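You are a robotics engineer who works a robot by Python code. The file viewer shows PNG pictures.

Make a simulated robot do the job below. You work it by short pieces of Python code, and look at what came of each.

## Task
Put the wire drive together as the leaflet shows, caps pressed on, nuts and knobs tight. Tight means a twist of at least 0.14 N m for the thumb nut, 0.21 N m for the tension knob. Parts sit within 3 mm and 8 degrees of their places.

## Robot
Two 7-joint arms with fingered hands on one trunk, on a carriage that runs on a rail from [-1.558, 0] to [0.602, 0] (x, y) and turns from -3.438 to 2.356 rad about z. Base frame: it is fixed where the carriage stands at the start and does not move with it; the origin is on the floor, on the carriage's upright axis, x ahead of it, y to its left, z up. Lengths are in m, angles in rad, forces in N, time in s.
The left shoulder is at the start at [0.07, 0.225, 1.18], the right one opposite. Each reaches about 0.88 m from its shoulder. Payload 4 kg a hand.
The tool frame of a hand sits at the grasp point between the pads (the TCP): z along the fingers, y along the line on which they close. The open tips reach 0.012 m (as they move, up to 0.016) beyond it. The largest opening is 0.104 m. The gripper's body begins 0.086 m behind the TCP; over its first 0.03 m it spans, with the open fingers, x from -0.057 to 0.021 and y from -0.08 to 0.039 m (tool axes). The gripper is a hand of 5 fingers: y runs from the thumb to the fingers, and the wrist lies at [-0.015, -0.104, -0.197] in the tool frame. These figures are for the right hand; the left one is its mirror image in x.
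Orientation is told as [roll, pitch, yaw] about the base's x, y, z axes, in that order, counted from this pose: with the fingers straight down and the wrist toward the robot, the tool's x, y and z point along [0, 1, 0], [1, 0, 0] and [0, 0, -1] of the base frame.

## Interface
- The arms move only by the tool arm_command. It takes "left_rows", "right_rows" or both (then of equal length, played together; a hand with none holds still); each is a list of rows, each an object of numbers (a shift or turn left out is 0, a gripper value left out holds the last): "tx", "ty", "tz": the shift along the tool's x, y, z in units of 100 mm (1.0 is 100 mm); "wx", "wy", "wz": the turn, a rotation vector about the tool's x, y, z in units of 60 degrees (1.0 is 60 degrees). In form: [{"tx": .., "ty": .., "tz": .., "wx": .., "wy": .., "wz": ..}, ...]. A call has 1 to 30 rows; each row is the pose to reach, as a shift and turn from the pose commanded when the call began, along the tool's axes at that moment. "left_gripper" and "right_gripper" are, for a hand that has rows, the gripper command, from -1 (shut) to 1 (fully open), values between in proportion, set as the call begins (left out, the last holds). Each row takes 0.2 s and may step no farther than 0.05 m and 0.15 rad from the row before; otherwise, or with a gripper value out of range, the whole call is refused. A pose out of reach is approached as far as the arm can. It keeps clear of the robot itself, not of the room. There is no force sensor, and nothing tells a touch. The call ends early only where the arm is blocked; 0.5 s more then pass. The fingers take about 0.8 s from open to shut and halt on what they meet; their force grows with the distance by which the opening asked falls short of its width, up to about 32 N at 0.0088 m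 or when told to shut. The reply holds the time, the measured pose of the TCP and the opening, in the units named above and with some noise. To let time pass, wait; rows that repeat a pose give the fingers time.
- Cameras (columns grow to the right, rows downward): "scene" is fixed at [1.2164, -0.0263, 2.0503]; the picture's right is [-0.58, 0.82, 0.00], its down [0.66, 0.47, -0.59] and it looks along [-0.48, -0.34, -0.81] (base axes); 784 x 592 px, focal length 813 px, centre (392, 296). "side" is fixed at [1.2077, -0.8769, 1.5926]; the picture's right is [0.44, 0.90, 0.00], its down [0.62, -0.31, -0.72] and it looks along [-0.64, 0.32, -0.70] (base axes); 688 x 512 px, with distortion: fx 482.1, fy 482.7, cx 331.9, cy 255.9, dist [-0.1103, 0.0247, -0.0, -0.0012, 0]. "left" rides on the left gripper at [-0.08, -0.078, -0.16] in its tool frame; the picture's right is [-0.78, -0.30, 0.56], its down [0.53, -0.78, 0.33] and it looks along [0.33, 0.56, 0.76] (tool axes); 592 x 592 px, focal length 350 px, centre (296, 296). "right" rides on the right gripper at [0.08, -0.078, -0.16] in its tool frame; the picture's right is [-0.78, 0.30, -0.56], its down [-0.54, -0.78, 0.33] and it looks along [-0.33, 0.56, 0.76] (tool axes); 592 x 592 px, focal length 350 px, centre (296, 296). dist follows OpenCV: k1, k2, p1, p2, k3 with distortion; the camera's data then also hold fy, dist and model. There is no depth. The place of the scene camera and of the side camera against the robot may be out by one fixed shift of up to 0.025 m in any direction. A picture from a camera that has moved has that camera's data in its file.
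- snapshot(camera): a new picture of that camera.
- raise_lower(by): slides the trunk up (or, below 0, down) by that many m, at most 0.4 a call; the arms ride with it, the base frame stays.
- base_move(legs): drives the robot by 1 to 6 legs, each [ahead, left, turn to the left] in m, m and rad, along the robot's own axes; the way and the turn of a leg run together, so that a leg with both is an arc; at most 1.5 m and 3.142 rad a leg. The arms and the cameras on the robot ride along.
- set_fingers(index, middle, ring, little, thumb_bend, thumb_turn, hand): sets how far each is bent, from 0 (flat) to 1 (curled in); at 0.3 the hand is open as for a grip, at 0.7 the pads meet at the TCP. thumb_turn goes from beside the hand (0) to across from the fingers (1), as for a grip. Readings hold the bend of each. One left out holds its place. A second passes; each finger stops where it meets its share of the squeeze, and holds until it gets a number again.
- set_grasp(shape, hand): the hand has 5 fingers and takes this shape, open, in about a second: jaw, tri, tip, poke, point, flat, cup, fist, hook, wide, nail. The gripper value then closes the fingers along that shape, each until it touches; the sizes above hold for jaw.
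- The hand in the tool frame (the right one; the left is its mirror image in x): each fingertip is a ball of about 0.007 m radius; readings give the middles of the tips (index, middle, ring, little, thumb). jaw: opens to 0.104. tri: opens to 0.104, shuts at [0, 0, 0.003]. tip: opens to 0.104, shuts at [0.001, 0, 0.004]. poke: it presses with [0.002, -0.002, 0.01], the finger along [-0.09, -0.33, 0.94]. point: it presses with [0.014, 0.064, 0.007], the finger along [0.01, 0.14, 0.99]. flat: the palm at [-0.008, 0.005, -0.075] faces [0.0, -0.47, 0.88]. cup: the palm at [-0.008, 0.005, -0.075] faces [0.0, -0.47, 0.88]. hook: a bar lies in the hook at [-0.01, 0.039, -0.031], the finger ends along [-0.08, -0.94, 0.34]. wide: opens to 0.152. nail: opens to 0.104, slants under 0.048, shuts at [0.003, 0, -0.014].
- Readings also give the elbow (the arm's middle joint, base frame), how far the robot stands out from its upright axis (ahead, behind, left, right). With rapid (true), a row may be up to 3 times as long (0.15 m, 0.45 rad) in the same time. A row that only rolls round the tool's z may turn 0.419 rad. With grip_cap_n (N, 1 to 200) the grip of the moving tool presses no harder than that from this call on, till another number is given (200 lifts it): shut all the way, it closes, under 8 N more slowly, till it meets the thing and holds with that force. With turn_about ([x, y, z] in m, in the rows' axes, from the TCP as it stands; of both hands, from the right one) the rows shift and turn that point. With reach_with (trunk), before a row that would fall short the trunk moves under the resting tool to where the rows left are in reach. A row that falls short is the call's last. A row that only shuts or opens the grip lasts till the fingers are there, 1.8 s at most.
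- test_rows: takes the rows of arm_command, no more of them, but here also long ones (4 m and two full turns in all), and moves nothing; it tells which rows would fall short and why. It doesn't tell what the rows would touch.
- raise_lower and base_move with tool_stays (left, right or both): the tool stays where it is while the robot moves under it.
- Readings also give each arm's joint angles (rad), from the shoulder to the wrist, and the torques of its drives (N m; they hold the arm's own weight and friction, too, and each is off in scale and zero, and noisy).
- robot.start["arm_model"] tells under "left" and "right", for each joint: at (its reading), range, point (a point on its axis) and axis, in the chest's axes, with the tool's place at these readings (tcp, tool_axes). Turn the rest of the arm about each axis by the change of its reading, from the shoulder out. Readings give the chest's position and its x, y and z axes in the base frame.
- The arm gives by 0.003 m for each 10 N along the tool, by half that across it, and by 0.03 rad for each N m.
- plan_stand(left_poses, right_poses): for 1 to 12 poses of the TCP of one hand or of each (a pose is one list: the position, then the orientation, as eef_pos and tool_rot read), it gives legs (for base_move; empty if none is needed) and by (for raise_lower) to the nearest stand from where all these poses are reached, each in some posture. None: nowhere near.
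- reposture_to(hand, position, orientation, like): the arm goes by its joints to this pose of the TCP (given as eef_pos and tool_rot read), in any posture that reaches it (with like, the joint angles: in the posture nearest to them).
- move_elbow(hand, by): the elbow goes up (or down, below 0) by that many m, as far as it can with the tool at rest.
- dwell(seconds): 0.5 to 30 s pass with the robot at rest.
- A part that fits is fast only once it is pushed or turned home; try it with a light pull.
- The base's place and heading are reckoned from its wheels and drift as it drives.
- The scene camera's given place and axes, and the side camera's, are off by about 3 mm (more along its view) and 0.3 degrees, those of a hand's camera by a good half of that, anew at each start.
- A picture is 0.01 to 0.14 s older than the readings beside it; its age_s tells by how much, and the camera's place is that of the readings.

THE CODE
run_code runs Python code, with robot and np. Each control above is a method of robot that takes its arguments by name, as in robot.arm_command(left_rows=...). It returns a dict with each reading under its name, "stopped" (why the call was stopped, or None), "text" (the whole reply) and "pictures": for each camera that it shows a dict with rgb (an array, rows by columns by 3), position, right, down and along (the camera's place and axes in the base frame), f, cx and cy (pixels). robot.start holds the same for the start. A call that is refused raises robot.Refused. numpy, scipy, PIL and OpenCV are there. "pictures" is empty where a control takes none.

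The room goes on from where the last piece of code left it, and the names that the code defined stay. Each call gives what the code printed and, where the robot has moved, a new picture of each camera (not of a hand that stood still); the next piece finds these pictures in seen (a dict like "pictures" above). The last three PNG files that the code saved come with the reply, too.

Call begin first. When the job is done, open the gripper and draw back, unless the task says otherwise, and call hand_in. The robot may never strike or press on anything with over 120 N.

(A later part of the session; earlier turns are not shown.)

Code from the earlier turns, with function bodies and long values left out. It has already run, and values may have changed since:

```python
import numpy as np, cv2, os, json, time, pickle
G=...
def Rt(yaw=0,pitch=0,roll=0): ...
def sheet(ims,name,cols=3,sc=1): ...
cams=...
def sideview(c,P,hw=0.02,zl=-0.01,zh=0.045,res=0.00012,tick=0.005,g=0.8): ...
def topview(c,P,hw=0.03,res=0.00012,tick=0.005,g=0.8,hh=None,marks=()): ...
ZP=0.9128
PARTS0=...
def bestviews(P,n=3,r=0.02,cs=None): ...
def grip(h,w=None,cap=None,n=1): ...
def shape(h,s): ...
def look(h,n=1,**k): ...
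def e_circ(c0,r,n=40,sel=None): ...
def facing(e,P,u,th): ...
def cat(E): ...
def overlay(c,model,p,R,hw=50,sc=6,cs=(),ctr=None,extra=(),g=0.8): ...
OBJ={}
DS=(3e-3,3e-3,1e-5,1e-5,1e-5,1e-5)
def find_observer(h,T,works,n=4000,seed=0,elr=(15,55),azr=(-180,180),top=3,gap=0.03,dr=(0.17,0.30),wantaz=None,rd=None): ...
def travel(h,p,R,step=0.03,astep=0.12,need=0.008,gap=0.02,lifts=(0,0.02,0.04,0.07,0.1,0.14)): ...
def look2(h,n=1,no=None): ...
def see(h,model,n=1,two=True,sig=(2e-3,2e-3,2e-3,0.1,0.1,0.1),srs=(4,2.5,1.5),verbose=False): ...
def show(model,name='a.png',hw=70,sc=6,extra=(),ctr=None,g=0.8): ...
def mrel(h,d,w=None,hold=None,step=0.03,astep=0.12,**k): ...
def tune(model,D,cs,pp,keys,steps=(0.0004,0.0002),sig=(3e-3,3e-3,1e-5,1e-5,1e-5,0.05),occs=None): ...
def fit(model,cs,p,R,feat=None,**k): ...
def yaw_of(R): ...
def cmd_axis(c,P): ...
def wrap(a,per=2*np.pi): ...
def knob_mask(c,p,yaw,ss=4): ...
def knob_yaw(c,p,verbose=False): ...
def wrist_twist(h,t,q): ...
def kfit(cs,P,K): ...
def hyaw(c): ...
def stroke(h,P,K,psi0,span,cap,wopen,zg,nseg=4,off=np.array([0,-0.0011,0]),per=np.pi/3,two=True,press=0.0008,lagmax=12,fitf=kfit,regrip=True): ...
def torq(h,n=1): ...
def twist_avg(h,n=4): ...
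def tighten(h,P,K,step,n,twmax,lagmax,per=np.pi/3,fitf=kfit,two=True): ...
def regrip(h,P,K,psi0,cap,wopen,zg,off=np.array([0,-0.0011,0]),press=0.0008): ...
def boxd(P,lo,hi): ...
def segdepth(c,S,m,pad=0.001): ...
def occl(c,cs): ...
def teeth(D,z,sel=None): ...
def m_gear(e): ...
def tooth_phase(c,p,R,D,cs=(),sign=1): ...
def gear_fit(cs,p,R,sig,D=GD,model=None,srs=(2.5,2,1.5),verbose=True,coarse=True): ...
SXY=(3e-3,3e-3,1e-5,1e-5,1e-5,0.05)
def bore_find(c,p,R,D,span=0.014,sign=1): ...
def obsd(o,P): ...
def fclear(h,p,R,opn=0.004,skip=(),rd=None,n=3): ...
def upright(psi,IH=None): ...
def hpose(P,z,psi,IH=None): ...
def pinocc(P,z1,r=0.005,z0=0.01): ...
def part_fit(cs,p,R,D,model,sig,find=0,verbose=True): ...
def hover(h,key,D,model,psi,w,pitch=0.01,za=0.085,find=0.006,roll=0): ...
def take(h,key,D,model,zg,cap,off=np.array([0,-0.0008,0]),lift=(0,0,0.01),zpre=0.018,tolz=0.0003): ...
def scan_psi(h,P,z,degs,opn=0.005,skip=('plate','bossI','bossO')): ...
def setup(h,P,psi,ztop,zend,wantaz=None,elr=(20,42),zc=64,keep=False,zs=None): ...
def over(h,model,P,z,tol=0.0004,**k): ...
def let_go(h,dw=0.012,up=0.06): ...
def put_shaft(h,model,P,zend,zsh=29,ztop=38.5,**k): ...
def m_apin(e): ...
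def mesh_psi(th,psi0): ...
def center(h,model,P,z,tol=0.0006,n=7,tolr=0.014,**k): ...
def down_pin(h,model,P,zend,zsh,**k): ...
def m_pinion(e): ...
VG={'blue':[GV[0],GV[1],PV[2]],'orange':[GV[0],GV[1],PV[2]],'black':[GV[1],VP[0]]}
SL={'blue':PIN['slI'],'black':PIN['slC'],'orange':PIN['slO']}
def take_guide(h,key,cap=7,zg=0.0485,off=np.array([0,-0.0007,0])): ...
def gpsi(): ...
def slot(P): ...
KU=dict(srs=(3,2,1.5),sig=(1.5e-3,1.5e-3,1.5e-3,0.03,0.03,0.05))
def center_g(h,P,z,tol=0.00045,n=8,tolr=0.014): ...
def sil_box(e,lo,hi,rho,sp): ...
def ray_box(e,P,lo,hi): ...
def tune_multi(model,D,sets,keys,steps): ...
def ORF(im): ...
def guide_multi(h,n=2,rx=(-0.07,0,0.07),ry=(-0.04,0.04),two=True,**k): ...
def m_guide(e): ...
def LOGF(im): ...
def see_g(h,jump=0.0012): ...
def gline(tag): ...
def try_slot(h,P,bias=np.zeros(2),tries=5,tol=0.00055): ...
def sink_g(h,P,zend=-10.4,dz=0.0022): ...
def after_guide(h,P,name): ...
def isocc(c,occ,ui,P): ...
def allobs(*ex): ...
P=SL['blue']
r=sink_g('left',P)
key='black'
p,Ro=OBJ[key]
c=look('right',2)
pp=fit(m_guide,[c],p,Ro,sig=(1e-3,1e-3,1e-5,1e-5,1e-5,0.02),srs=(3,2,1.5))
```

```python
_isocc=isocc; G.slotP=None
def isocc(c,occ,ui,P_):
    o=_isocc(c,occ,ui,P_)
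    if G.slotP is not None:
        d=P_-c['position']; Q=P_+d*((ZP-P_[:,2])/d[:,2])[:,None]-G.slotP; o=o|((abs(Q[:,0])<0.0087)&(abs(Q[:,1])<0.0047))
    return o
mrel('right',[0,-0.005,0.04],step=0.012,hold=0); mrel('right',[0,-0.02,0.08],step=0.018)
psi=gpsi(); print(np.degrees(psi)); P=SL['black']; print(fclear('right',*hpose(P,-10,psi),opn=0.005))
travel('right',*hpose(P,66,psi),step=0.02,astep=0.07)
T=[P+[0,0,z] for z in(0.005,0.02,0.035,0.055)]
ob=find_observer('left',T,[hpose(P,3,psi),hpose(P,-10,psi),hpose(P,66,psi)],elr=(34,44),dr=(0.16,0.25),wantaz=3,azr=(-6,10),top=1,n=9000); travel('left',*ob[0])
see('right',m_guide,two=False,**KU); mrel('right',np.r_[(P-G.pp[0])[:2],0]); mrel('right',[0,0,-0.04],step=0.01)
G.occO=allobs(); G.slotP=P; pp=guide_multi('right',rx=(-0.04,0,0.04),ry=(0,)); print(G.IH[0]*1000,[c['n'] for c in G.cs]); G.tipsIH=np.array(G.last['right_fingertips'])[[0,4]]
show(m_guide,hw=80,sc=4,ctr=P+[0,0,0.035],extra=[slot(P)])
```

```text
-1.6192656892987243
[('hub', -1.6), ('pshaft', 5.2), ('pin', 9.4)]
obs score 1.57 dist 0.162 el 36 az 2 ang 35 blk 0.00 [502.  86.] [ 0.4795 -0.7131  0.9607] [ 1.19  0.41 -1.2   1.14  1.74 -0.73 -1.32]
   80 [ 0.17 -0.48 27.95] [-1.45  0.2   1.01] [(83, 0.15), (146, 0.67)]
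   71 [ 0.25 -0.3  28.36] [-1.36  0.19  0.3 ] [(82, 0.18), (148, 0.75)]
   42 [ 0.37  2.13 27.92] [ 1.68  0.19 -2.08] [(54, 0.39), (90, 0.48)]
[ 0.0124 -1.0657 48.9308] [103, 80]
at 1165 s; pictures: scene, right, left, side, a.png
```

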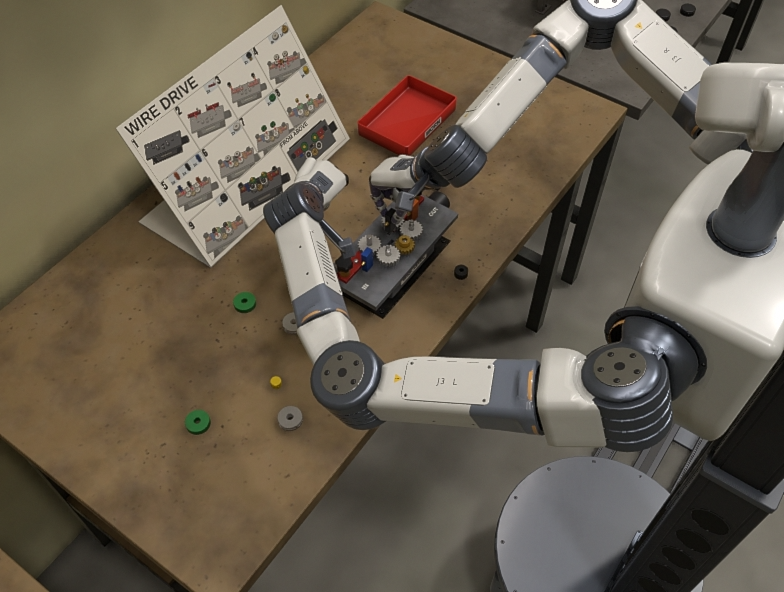

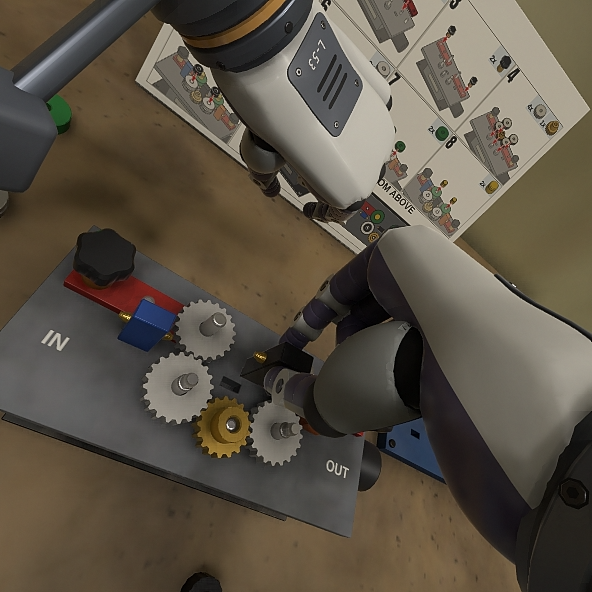

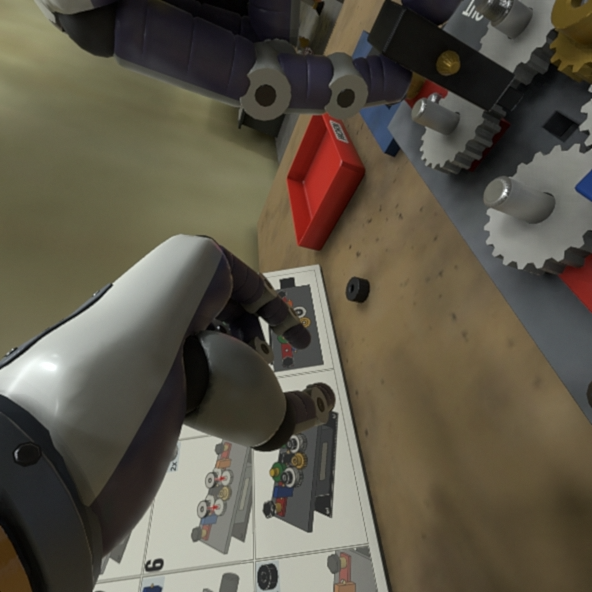

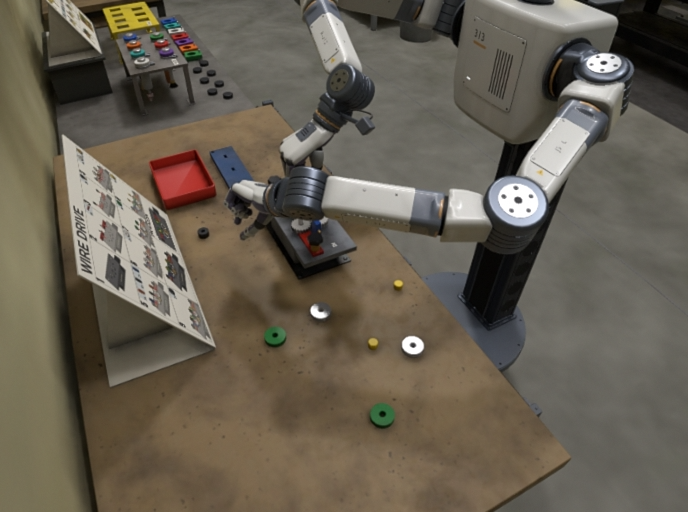

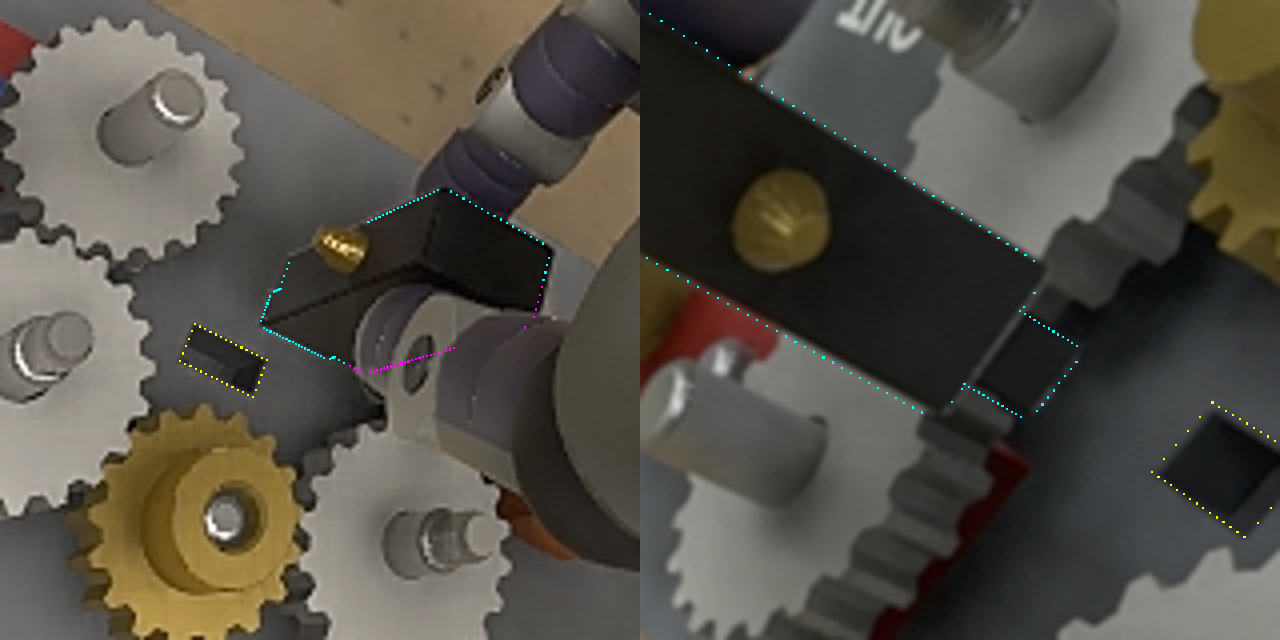

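```python
KU=dict(srs=(3,2,1.5),sig=(1.5e-3,1.5e-3,1.5e-3,0.03,0.02,0.004))
mrel('right',np.r_[(P-G.pp[0])[:2],0],hold=0); mrel('right',[0,0,ZP+0.005-G.pp[0][2]],step=0.005); see_g('right'); gline('low')
r=try_slot('right',P,tries=2); print(r)
show(m_guide,hw=50,sc=7,ctr=P+[0,0,0.016],extra=[slot(P)])
```

```text
low [1.47 0.91 3.81] deg [-1.19 -0.89  0.94] [(49, 0.3), (123, 0.48)] w 0.0085
   aim [-0.33 -0.12  2.01] deg [-0.16 -0.25  0.19] [(53, 0.27), (104, 0.32)] w 0.0085
   down [-0.12 -0.28 -0.86] deg [-0.12 -0.31  0.27] [(47, 0.26), (103, 0.36)] w 0.0085
   up [-0.3  -0.62  2.44] deg [ 0.   -0.18  0.41] [(56, 0.27), (105, 0.34)] w 0.0085
   104 [-0.62 -0.56  1.63] [ 0.17 -0.22  0.76] [(55, 0.25), (103, 0.26)]
   100 [-0.78 -0.57  1.64] [ 0.15 -0.01  0.82] [(55, 0.26), (104, 0.28)]
   100 [-0.74 -0.57  1.64] [ 0.16 -0.07  0.83] [(55, 0.26), (104, 0.28)]
   aim [-0.62 -0.56  1.63] deg [ 0.17 -0.22  0.76] [(55, 0.25), (103, 0.26)] w 0.0083
   aim [-0.39  1.01  1.06] deg [ 0.34 -0.14  0.65] [(48, 0.12), (119, 0.37)] w 0.0084
   aim [-0.4   1.04  1.12] deg [ 0.45 -0.17  0.53] [(48, 0.14), (119, 0.41)] w 0.0084
   aim [0.13 0.14 1.21] deg [ 0.29 -0.1   0.59] [(48, 0.08), (100, 0.27)] w 0.0084
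   down [ 0.25  0.47 -1.69] deg [ 0.55 -0.07  0.55] [(45, 0.17), (98, 0.11)] w 0.0084
in
at 1173 s; pictures: scene, right, side, a.png
```

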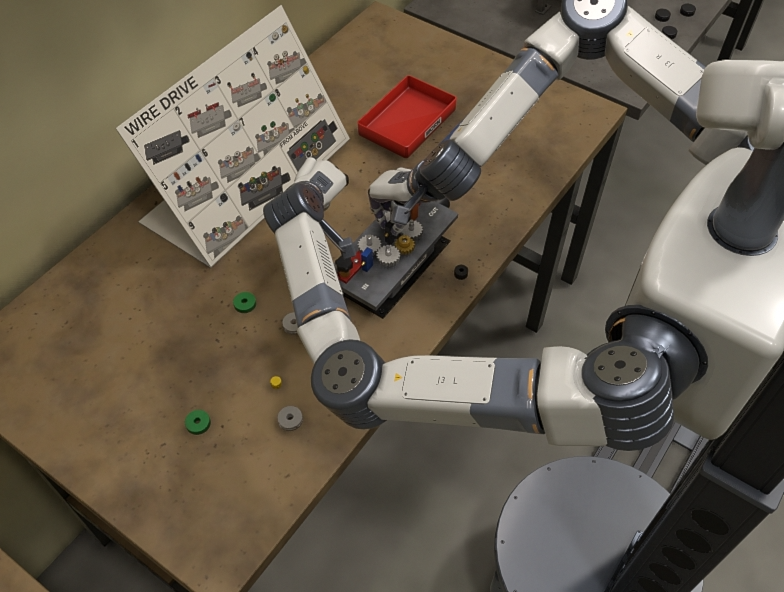

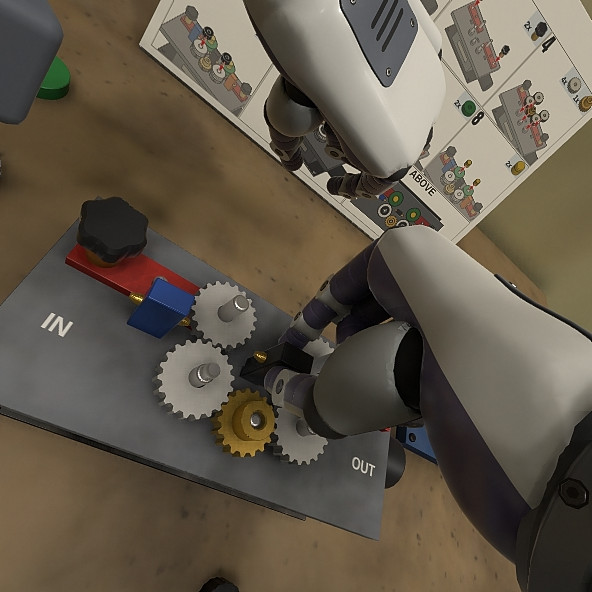

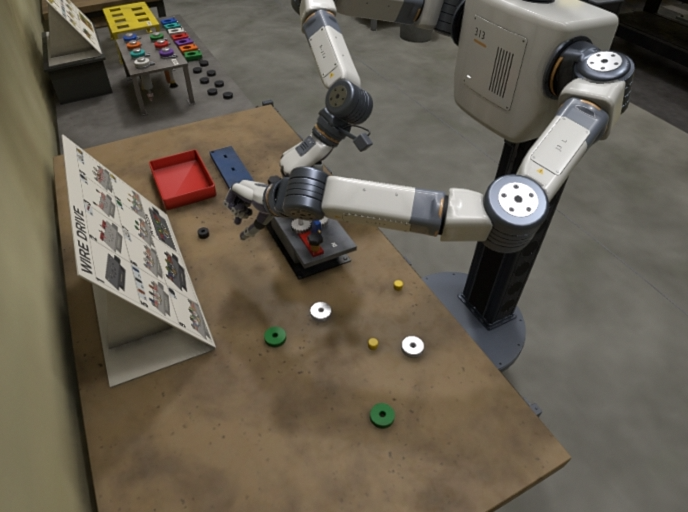

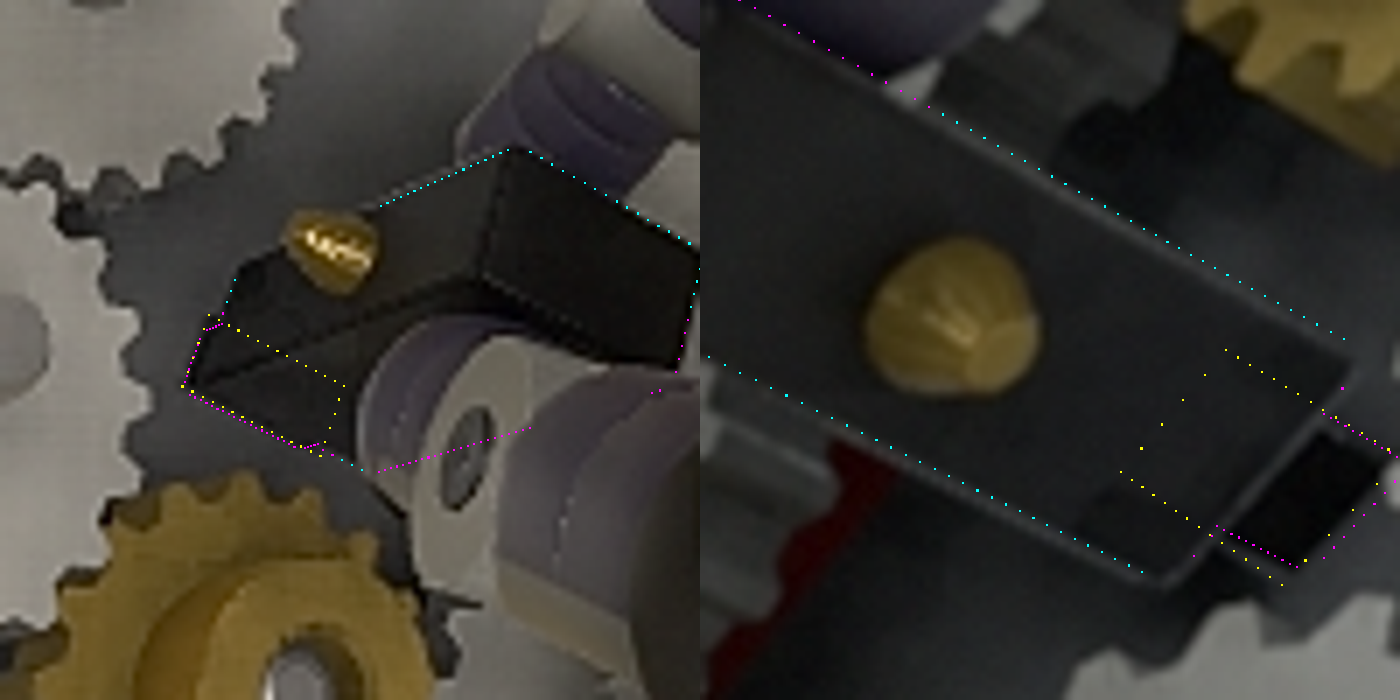

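```python
r=sink_g('right',P,zend=-10.2); print(r)
if r=='down':
    grip('right',0.016); mrel('right',[0,0,0.008],step=0.004,hold=0); G.pp=(P+[0,0,-0.0098],np.eye(3))
    mrel('right',[0,0,0.012],step=0.006,hold=0); ims=after_guide('right',P,'black'); sheet(ims,'a.png')
else: show(m_guide,hw=55,sc=6,ctr=P+[0,0,0.02],extra=[slot(P)])
```

```text
lag 0.10 F [-0.4  0.6  0.8] [-0.32 -0.53 -3.78] deg [ 0.25 -0.42  0.6 ] [(44, 0.15), (103, 0.26)] w 0.0084
   98 [-0.22 -0.25 -6.84] [ 0.26  0.54 -3.12] [(39, 0.1), (92, 0.25)]
   81 [ 0.06 -0.81 -6.91] [-0.12 -0.02  0.35] [(41, 0.18), (97, 0.34)]
   78 [ 0.14 -0.82 -6.86] [-0.21 -0.08  0.43] [(41, 0.2), (97, 0.35)]
   lag -0.76 F [-0.5  0.7  0.8] [-0.22 -0.25 -6.84] deg [ 0.26  0.54 -3.12] [(39, 0.1), (92, 0.25)] w 0.0092
   lag 0.01 F [-0.2  0.4  0.3] [ 0.43 -0.27 -8.28] deg [ 0.32  0.   -3.14] [(46, 0.17), (88, 0.25)] w 0.0092
   lag 0.13 F [-0.3  0.9  0.3] [  0.55  -0.28 -10.07] deg [ 0.31 -0.19 -3.13] [(45, 0.12), (83, 0.21)] w 0.0093
down
fit p [ 0.4521 -0.5705  0.9032] rv deg [-0.13  0.34 -0.56] n/med [(87, 0.17), (113, 0.23)]
   seated [ 0.12  0.03 -9.56] deg [-0.13  0.34 -0.56] [(87, 0.17), (113, 0.23)] w 0.0205
at 1181 s; pictures: scene, right, side, a.png
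```

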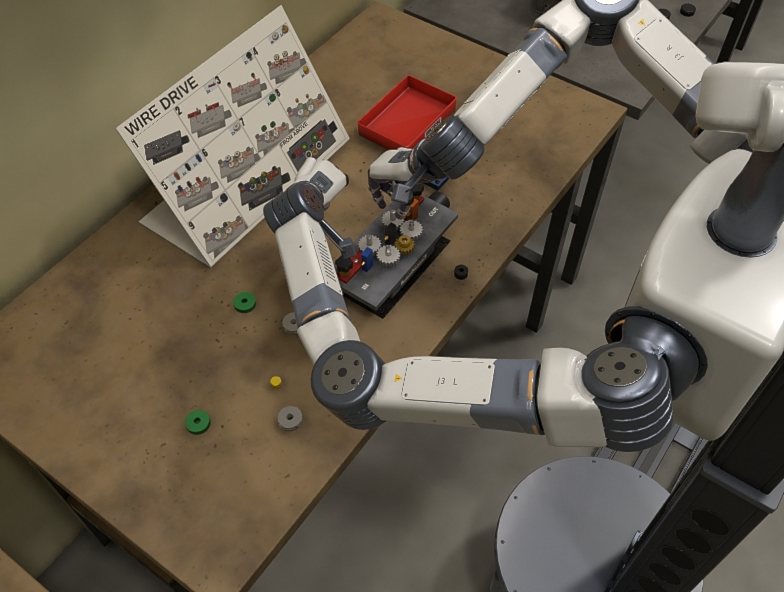

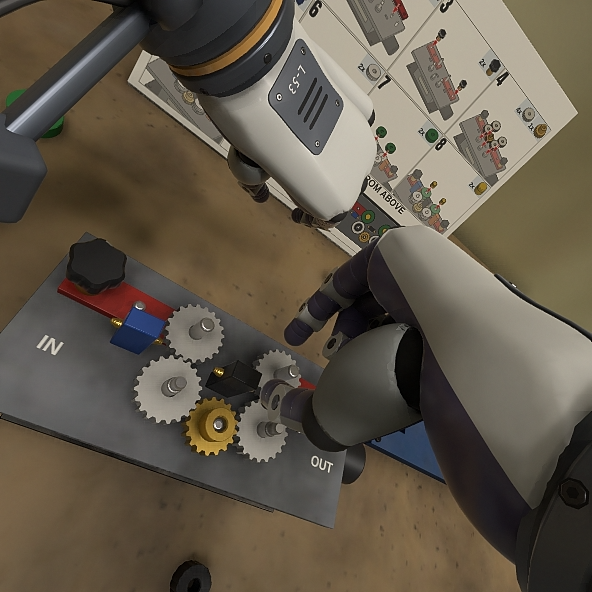

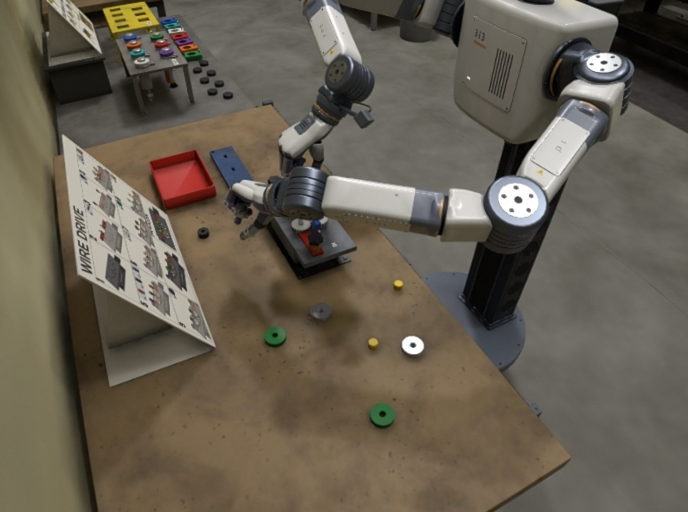

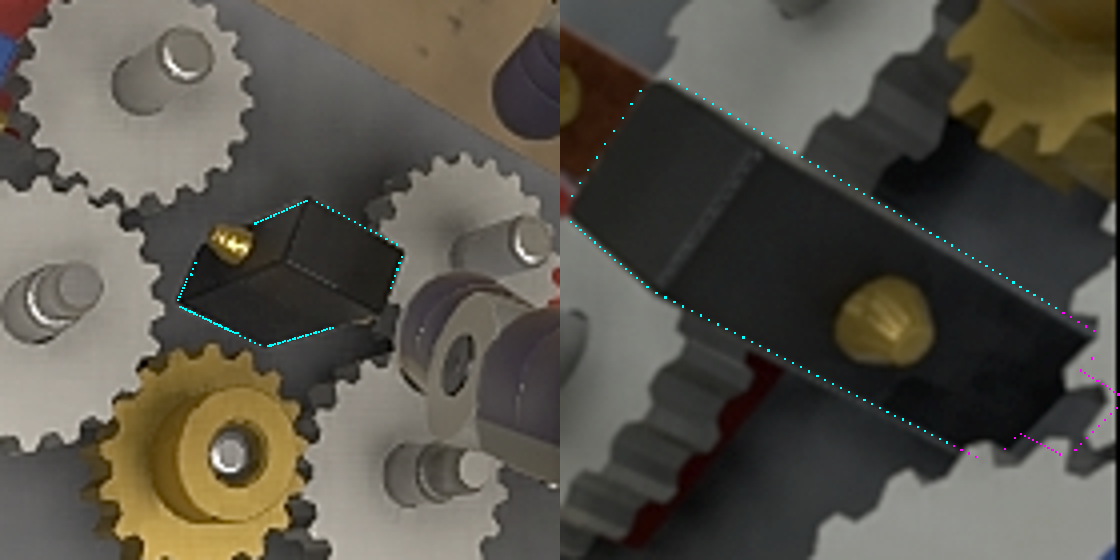

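```python
G.occO=[]; G.slotP=None; G.feat=None
mrel('right',[-0.03,0,0.03]); travel('right',np.array([0.30,-0.60,1.05]),Rt(0.7,0.1))
mrel('left',[0.04,0,0.05]); shape('left','tri'); grip('left',0.048)
pG=PARTS0['greyB']; RgG=Rt(0.1,0.01)
travel('left',pG+[0,0,0.085],RgG,step=0.025)
ob=find_observer('right',[pG+[0,0,0.005],pG+[0,0.022,0.005],pG+[0,-0.022,0.005]],[(pG+[0,0,0.012],RgG),(pG+[0,0,0.085],RgG)],elr=(20,48),dr=(0.17,0.3),azr=(165,180),top=1,n=8000)+find_observer('right',[pG+[0,0,0.005],pG+[0,0.022,0.005],pG+[0,-0.022,0.005]],[(pG+[0,0,0.012],RgG),(pG+[0,0,0.085],RgG)],elr=(20,48),dr=(0.17,0.3),azr=(-180,-150),top=1,n=8000)
if ob: travel('right',*ob[-1])
cs=list(look2('left',3)); G.cs=cs; print([c['n'] for c in cs])
sheet([topview(cs[0],pG+[0,0,0.011],hw=0.03,res=0.0001),sideview(cs[1],pG,hw=0.03,zl=-0.025,zh=0.035,res=0.0001)],'a.png')
```

```text
obs score 2.22 dist 0.285 el 31 az 174 ang 34 blk 0.00 [115. 208.] [ 0.5688 -0.7257  0.9568] [ 1.23  0.05 -1.21  0.61  2.25 -0.85 -1.97]
no observer 14
[95, 46]
at 1194 s; pictures: scene, right, left, side, a.png
```

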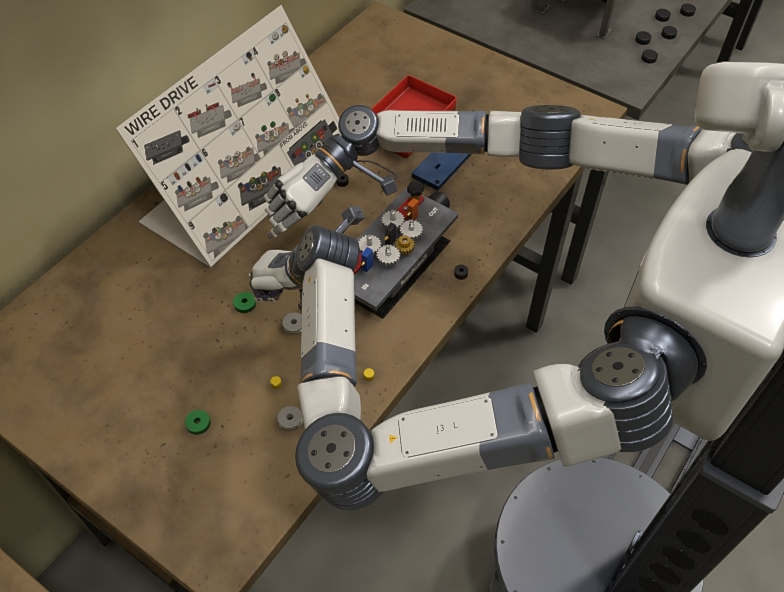

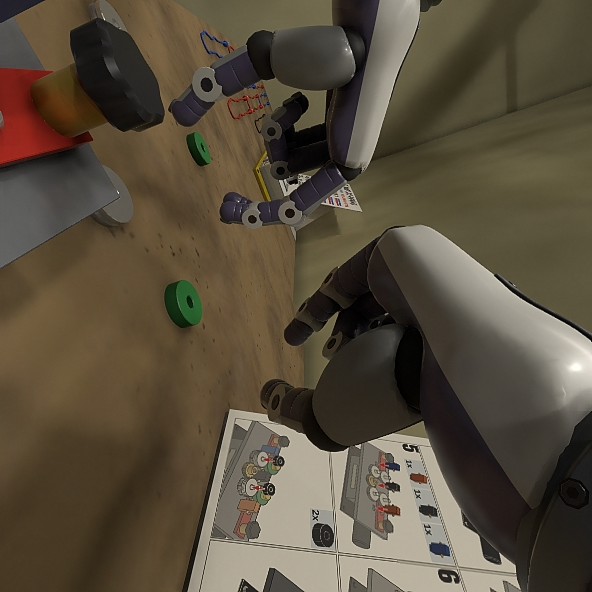

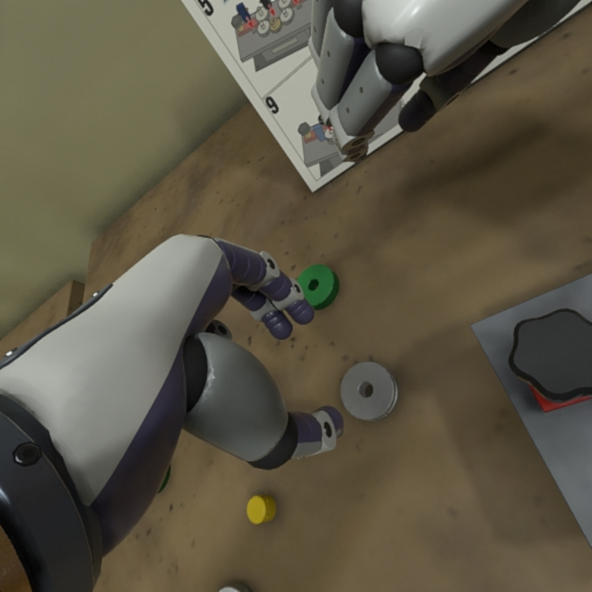

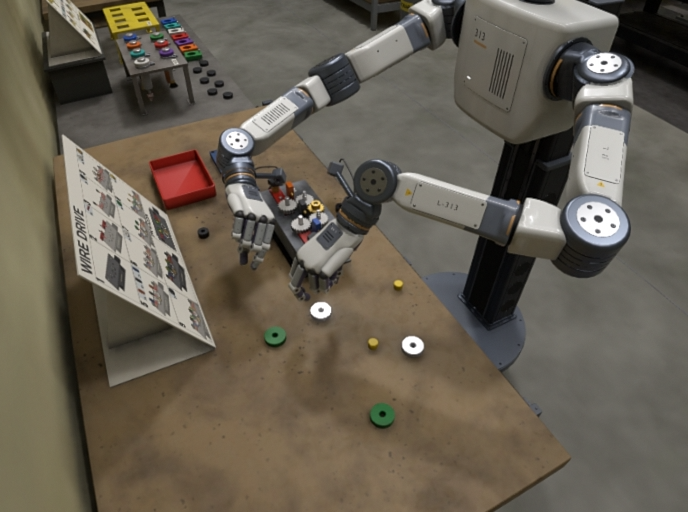

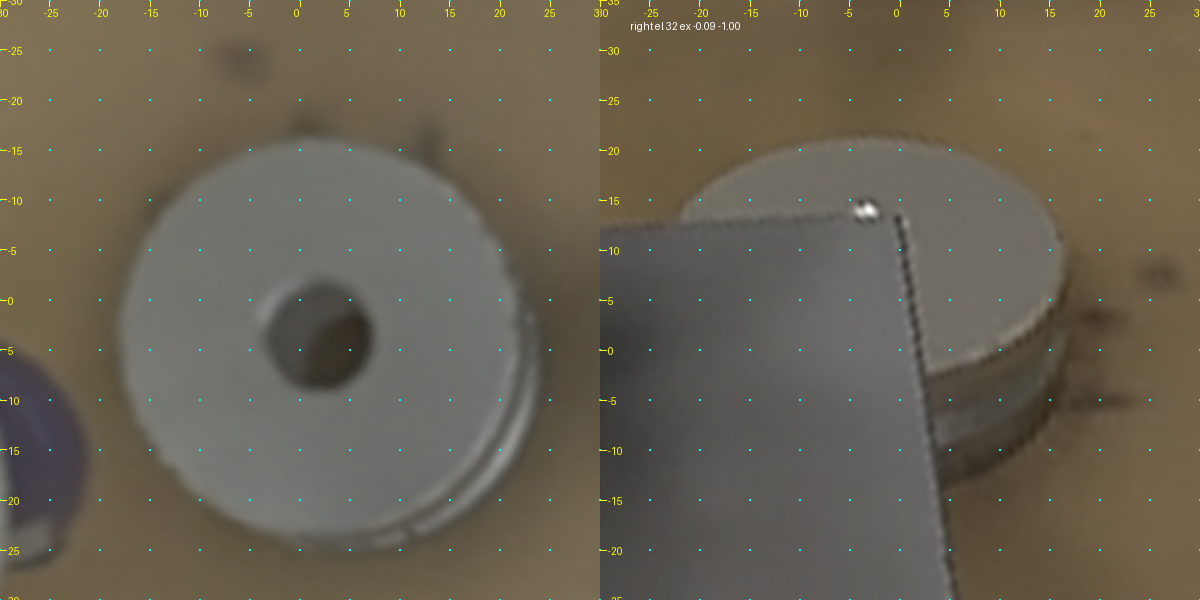

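```python
src='''
RD=dict(R=0.0198,h=0.012,rb=0.0054,Rb=0.0198)
def mk_roll(D):
    def m(e):
        return cat([e_circ((0,0,D['h']),D['R'],80),e_circ((0,0,D['h']),D['rb'],28),e_circ((0,0,0.0004),D['Rb'],80,lambda P,u:facing(e,P,u,0.25))])
    return m
m_grey=mk_roll(RD)
ND=dict(R=0.0193,h=0.012,rb=0.0054,Rb=0.0193); m_grn=mk_roll(ND)
'''
open('lib40.py','w').write(src); exec(src)
V=[cs[0]]+[cams[i] for i in bestviews(pG,n=3)]
p1,_=bore_find(V[0],pG,np.eye(3),RD,span=0.006); pp=fit(m_grey,V,p1,np.eye(3),sig=DS,srs=(4,3,2,1.5))
tune(m_grey,RD,V,pp,['R','h','rb','Rb'],steps=(0.0004,0.0002),sig=DS); pp=fit(m_grey,V,*pp,sig=DS,srs=(2,1.5)); OBJ['greyB']=pp
sheet([overlay(c,m_grey,*pp,hw=45,sc=5) for c in V],'b.png',cols=4)
travel('right',np.array([0.36,-0.68,1.02]),Rt(0.9,0.3))
G.Rg=RgG; G.cs=[look('left')]; take('left','greyB',RD,m_grey,0.0131,7)
```

```text
fit p [ 0.662  -0.6285  0.8507] rv deg [ 0. -0.  0.] n/med [(121, 0.21), (133, 0.19), (108, 0.37), (138, 0.25)]
{'R': 19.8, 'h': 11.2, 'rb': 5.2, 'Rb': 19.8} 0.159
fit p [ 0.6623 -0.6287  0.8507] rv deg [-0. -0.  0.] n/med [(125, 0.18), (133, 0.11), (108, 0.2), (138, 0.15)]
servo left it 0 err mm [-0.18 -0.54  1.9 ] mrad [-4.8 -1.5  2.4]
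fit p [ 0.6621 -0.6288  0.8507] rv deg [-0. -0. -0.] n/med [(102, 0.22)]
servo left it 0 err mm [-0.27  0.21  0.21] mrad [-5.4 -0.7  2.6]
fit p [ 0.6622 -0.629   0.8507] rv deg [-0. -0. -0.] n/med [(78, 0.25)]
shut 0.0332 in hand [ 0.51 -0.43 13.69] [ 9.7  9.4 10.5]
fit p [ 0.6632 -0.6289  0.8609] rv deg [-0.    1.06 -0.01] n/med [(92, 0.16)]
lifted 10.2 0.0335 in hand [ 0.39 -0.67 13.25]
at 1202 s; pictures: scene, right, left, side, b.png, a.png
```

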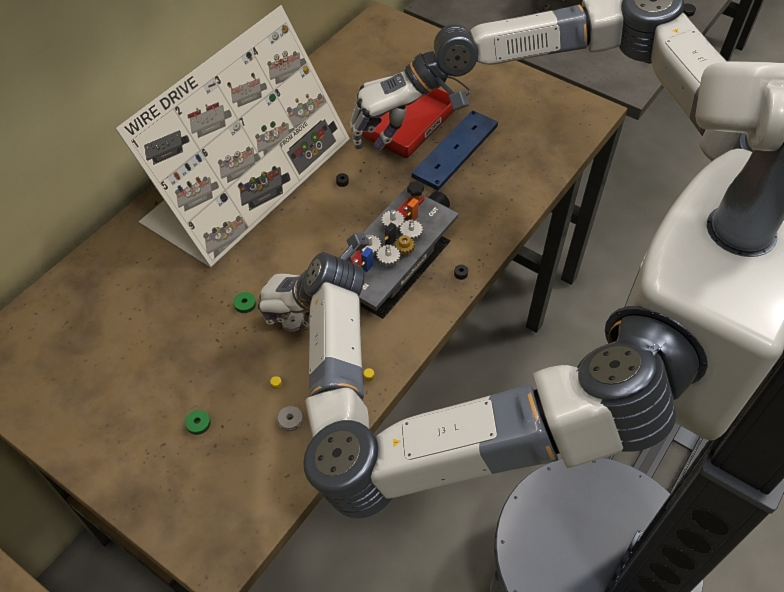

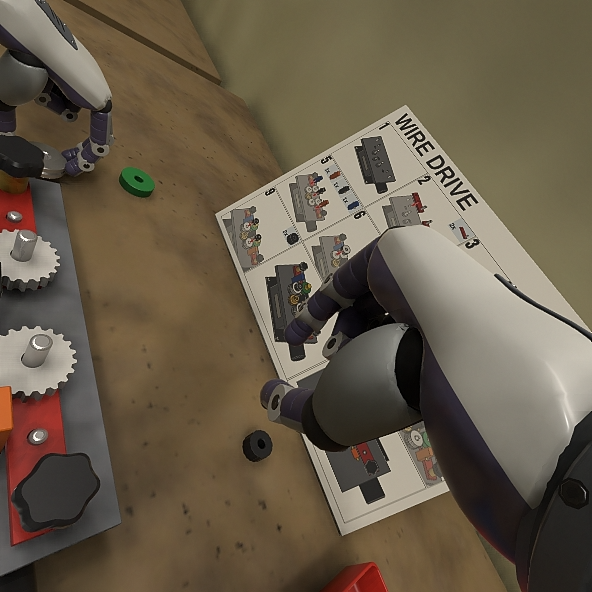

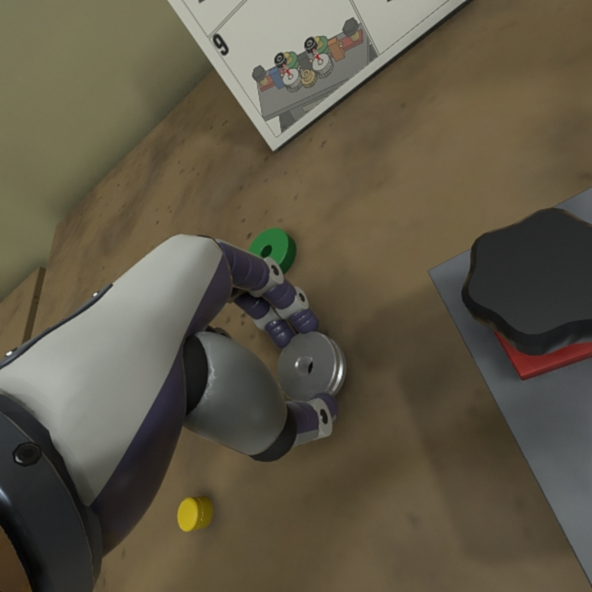

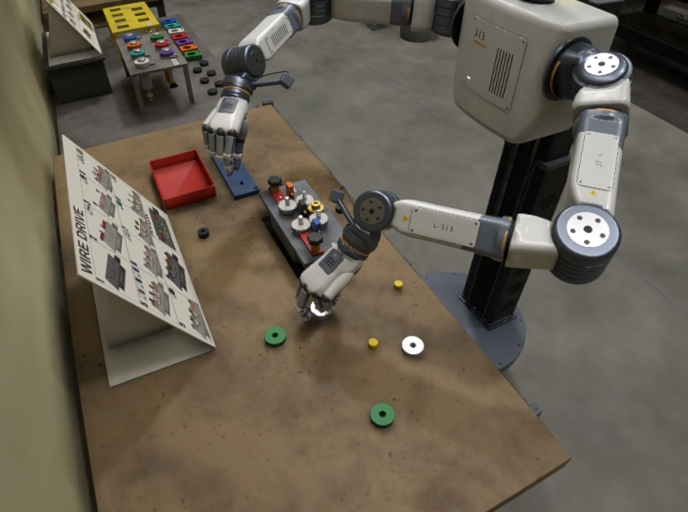

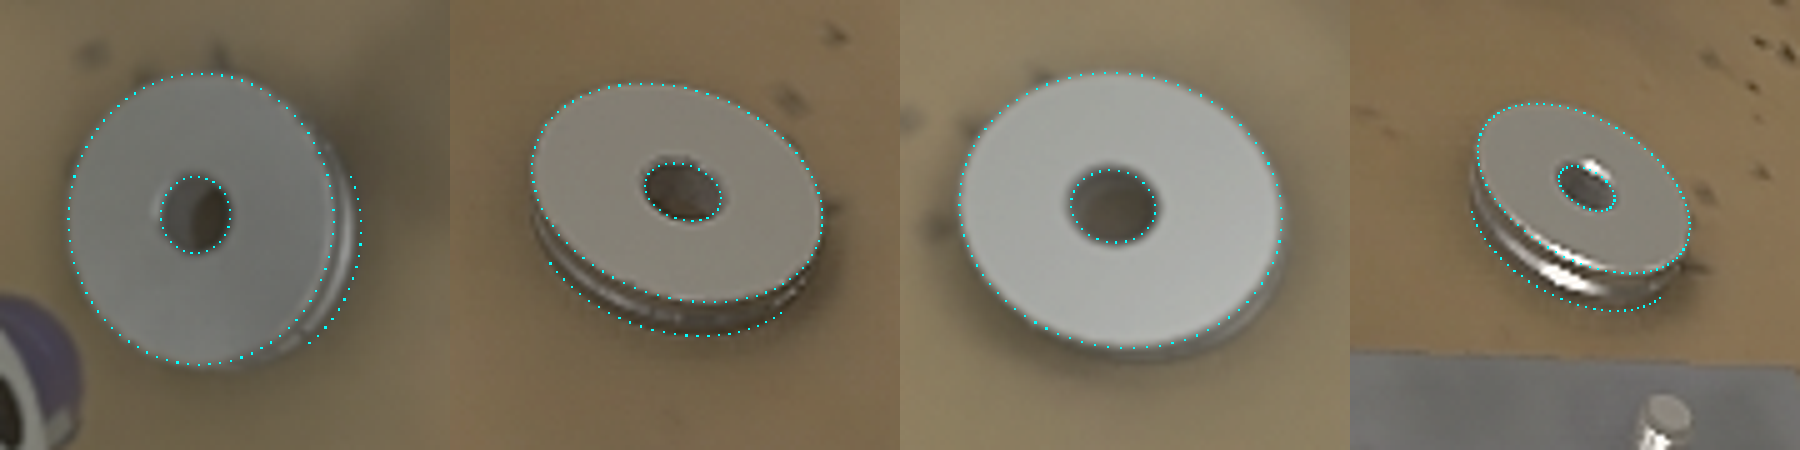

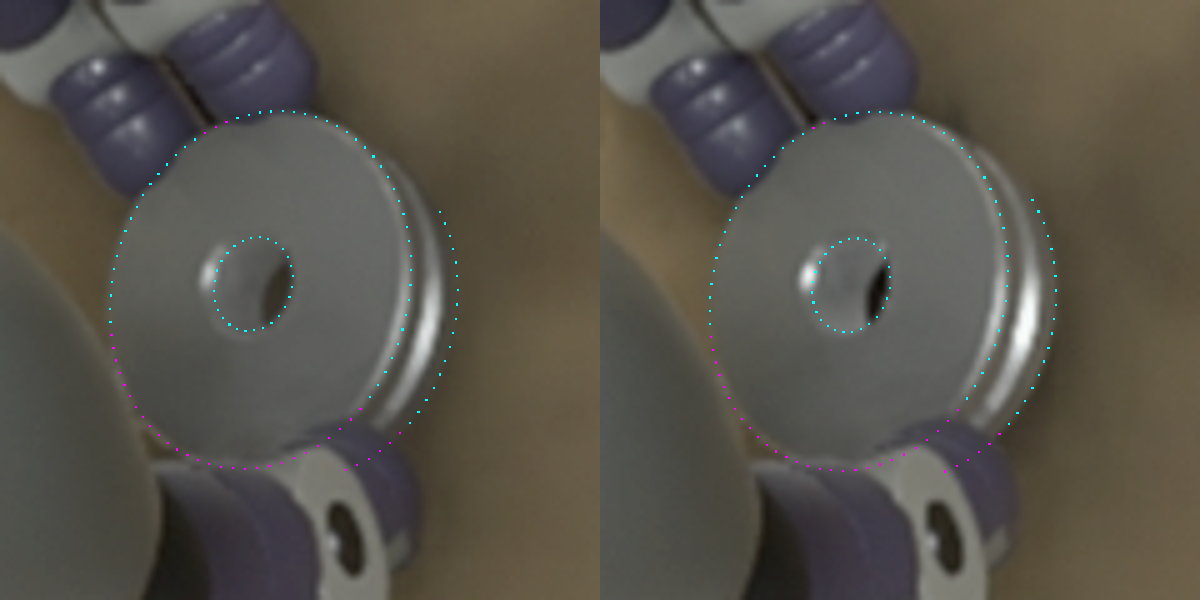

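```python
import time,inspect,glob
import re,ast
def src(n):
    best=None
    fs=sorted(glob.glob('lib*.py'),key=lambda f:int(re.findall(r'\d+',f)[0]) if re.findall(r'\d+',f) else 0)
    for f in fs:
        t=open(f).read()
        try: tr=ast.parse(t)
        except Exception as e: continue
        for nd in tr.body:
            if isinstance(nd,(ast.FunctionDef,ast.ClassDef)) and nd.name==n:
                best=f+':\n'+ast.get_source_segment(t,nd)
    return best or n+' not found'
for n in ['setup','center','down_pin','put_shaft','lower','let_go','scan_psi','fclear','hpose','see','hover','take']:
    print(src(n))
```

```text
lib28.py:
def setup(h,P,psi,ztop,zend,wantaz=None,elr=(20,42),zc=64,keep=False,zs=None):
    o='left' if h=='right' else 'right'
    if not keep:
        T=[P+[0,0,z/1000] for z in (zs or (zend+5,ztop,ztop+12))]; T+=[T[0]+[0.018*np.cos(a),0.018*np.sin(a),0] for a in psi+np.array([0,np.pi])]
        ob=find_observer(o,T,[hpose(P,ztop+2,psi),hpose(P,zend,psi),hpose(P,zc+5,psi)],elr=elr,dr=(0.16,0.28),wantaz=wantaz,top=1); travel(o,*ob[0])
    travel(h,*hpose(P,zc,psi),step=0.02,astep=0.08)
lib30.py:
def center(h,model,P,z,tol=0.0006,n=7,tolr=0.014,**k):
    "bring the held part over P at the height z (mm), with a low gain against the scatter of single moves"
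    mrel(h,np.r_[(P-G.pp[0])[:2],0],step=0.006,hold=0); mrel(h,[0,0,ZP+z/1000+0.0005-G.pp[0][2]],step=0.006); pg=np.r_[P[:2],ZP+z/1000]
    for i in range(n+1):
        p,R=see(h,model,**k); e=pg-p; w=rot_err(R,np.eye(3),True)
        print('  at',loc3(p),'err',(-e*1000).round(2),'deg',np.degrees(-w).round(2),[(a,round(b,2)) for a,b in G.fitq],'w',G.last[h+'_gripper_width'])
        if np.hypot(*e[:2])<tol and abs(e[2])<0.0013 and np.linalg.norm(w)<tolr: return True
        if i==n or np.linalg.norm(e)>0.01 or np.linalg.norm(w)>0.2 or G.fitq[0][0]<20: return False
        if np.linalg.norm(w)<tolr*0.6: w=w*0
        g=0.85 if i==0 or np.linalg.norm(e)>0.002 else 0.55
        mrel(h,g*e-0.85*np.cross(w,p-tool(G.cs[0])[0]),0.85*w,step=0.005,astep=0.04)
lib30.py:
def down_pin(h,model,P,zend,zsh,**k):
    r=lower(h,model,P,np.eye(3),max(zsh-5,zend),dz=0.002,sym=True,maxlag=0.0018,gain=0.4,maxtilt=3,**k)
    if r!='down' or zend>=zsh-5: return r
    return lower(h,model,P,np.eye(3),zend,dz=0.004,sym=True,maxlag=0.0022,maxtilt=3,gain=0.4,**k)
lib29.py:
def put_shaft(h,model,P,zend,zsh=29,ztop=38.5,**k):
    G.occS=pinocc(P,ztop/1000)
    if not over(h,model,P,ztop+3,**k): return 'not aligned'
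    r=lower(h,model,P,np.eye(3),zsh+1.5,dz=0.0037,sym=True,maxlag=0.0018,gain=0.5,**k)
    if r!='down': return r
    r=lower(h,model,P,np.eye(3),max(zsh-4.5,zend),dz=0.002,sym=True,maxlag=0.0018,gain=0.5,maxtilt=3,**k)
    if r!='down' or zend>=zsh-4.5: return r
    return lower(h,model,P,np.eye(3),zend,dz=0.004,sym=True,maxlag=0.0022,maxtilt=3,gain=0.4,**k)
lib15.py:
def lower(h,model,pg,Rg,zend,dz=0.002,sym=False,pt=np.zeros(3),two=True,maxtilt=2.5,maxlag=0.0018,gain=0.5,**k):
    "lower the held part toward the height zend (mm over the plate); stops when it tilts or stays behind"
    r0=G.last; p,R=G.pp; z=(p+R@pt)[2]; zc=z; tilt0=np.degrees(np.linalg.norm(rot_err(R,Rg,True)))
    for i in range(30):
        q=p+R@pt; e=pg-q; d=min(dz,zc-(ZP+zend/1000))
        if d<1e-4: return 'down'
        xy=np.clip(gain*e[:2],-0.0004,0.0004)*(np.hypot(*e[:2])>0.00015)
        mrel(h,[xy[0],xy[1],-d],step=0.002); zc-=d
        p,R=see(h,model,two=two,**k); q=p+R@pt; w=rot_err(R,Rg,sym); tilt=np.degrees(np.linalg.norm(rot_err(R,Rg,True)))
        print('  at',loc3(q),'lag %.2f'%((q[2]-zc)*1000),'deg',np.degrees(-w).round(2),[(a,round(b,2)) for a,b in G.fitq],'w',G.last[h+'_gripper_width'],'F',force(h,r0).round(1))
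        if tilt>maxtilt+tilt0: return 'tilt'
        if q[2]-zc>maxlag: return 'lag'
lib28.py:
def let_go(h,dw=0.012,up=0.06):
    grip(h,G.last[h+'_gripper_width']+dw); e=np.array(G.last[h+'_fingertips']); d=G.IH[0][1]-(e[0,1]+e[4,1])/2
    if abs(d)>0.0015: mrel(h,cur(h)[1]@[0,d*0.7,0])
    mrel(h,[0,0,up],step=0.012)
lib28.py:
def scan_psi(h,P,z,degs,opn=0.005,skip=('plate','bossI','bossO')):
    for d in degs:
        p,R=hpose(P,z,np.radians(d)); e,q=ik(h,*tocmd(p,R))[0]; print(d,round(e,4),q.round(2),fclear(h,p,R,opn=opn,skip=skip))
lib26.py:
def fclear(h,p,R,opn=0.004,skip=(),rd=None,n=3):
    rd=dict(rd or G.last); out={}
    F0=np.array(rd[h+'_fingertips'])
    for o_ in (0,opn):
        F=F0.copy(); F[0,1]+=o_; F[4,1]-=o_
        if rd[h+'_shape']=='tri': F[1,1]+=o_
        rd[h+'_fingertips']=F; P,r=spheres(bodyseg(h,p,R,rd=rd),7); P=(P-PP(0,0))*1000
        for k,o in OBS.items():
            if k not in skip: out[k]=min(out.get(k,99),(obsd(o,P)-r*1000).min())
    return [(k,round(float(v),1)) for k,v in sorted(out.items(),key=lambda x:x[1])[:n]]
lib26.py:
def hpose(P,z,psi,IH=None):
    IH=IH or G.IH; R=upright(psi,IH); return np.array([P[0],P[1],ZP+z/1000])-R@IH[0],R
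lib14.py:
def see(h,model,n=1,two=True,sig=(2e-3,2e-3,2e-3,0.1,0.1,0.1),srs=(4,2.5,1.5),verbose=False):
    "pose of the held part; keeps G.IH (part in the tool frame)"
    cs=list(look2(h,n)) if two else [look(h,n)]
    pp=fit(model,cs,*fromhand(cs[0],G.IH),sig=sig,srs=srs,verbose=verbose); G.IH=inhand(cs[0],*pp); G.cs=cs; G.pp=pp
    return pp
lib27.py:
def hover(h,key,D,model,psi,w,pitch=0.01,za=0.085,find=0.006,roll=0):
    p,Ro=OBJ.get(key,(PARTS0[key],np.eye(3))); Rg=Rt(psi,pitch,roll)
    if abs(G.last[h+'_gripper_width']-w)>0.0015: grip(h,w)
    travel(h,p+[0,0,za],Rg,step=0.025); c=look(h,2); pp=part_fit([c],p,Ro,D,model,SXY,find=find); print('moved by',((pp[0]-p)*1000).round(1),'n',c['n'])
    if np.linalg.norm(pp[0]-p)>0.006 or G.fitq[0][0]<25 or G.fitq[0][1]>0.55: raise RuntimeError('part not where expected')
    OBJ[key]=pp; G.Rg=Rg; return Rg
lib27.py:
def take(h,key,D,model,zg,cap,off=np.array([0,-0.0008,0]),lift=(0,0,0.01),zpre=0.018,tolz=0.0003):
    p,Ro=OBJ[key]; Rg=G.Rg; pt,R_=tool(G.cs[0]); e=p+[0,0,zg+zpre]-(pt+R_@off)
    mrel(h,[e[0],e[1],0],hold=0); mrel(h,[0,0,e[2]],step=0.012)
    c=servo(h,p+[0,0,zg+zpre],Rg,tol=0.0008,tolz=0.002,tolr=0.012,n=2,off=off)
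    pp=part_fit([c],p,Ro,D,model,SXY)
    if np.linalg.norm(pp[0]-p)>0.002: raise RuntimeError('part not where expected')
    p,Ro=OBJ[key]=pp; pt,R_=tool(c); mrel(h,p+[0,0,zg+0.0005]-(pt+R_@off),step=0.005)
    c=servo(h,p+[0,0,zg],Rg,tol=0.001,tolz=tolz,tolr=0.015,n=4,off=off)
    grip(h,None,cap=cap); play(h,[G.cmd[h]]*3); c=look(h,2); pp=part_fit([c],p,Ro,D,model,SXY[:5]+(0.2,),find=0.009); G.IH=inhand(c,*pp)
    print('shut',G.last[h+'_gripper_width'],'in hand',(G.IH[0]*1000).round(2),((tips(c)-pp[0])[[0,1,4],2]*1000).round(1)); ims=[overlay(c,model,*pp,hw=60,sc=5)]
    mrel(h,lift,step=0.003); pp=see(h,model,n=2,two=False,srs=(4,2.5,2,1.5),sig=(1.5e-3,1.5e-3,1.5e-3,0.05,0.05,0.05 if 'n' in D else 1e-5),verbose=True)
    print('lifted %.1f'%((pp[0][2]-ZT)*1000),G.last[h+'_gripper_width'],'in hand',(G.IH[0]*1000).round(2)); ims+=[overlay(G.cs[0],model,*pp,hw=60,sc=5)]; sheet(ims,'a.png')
at 1202 s; pictures: none, as the robot has not moved
```

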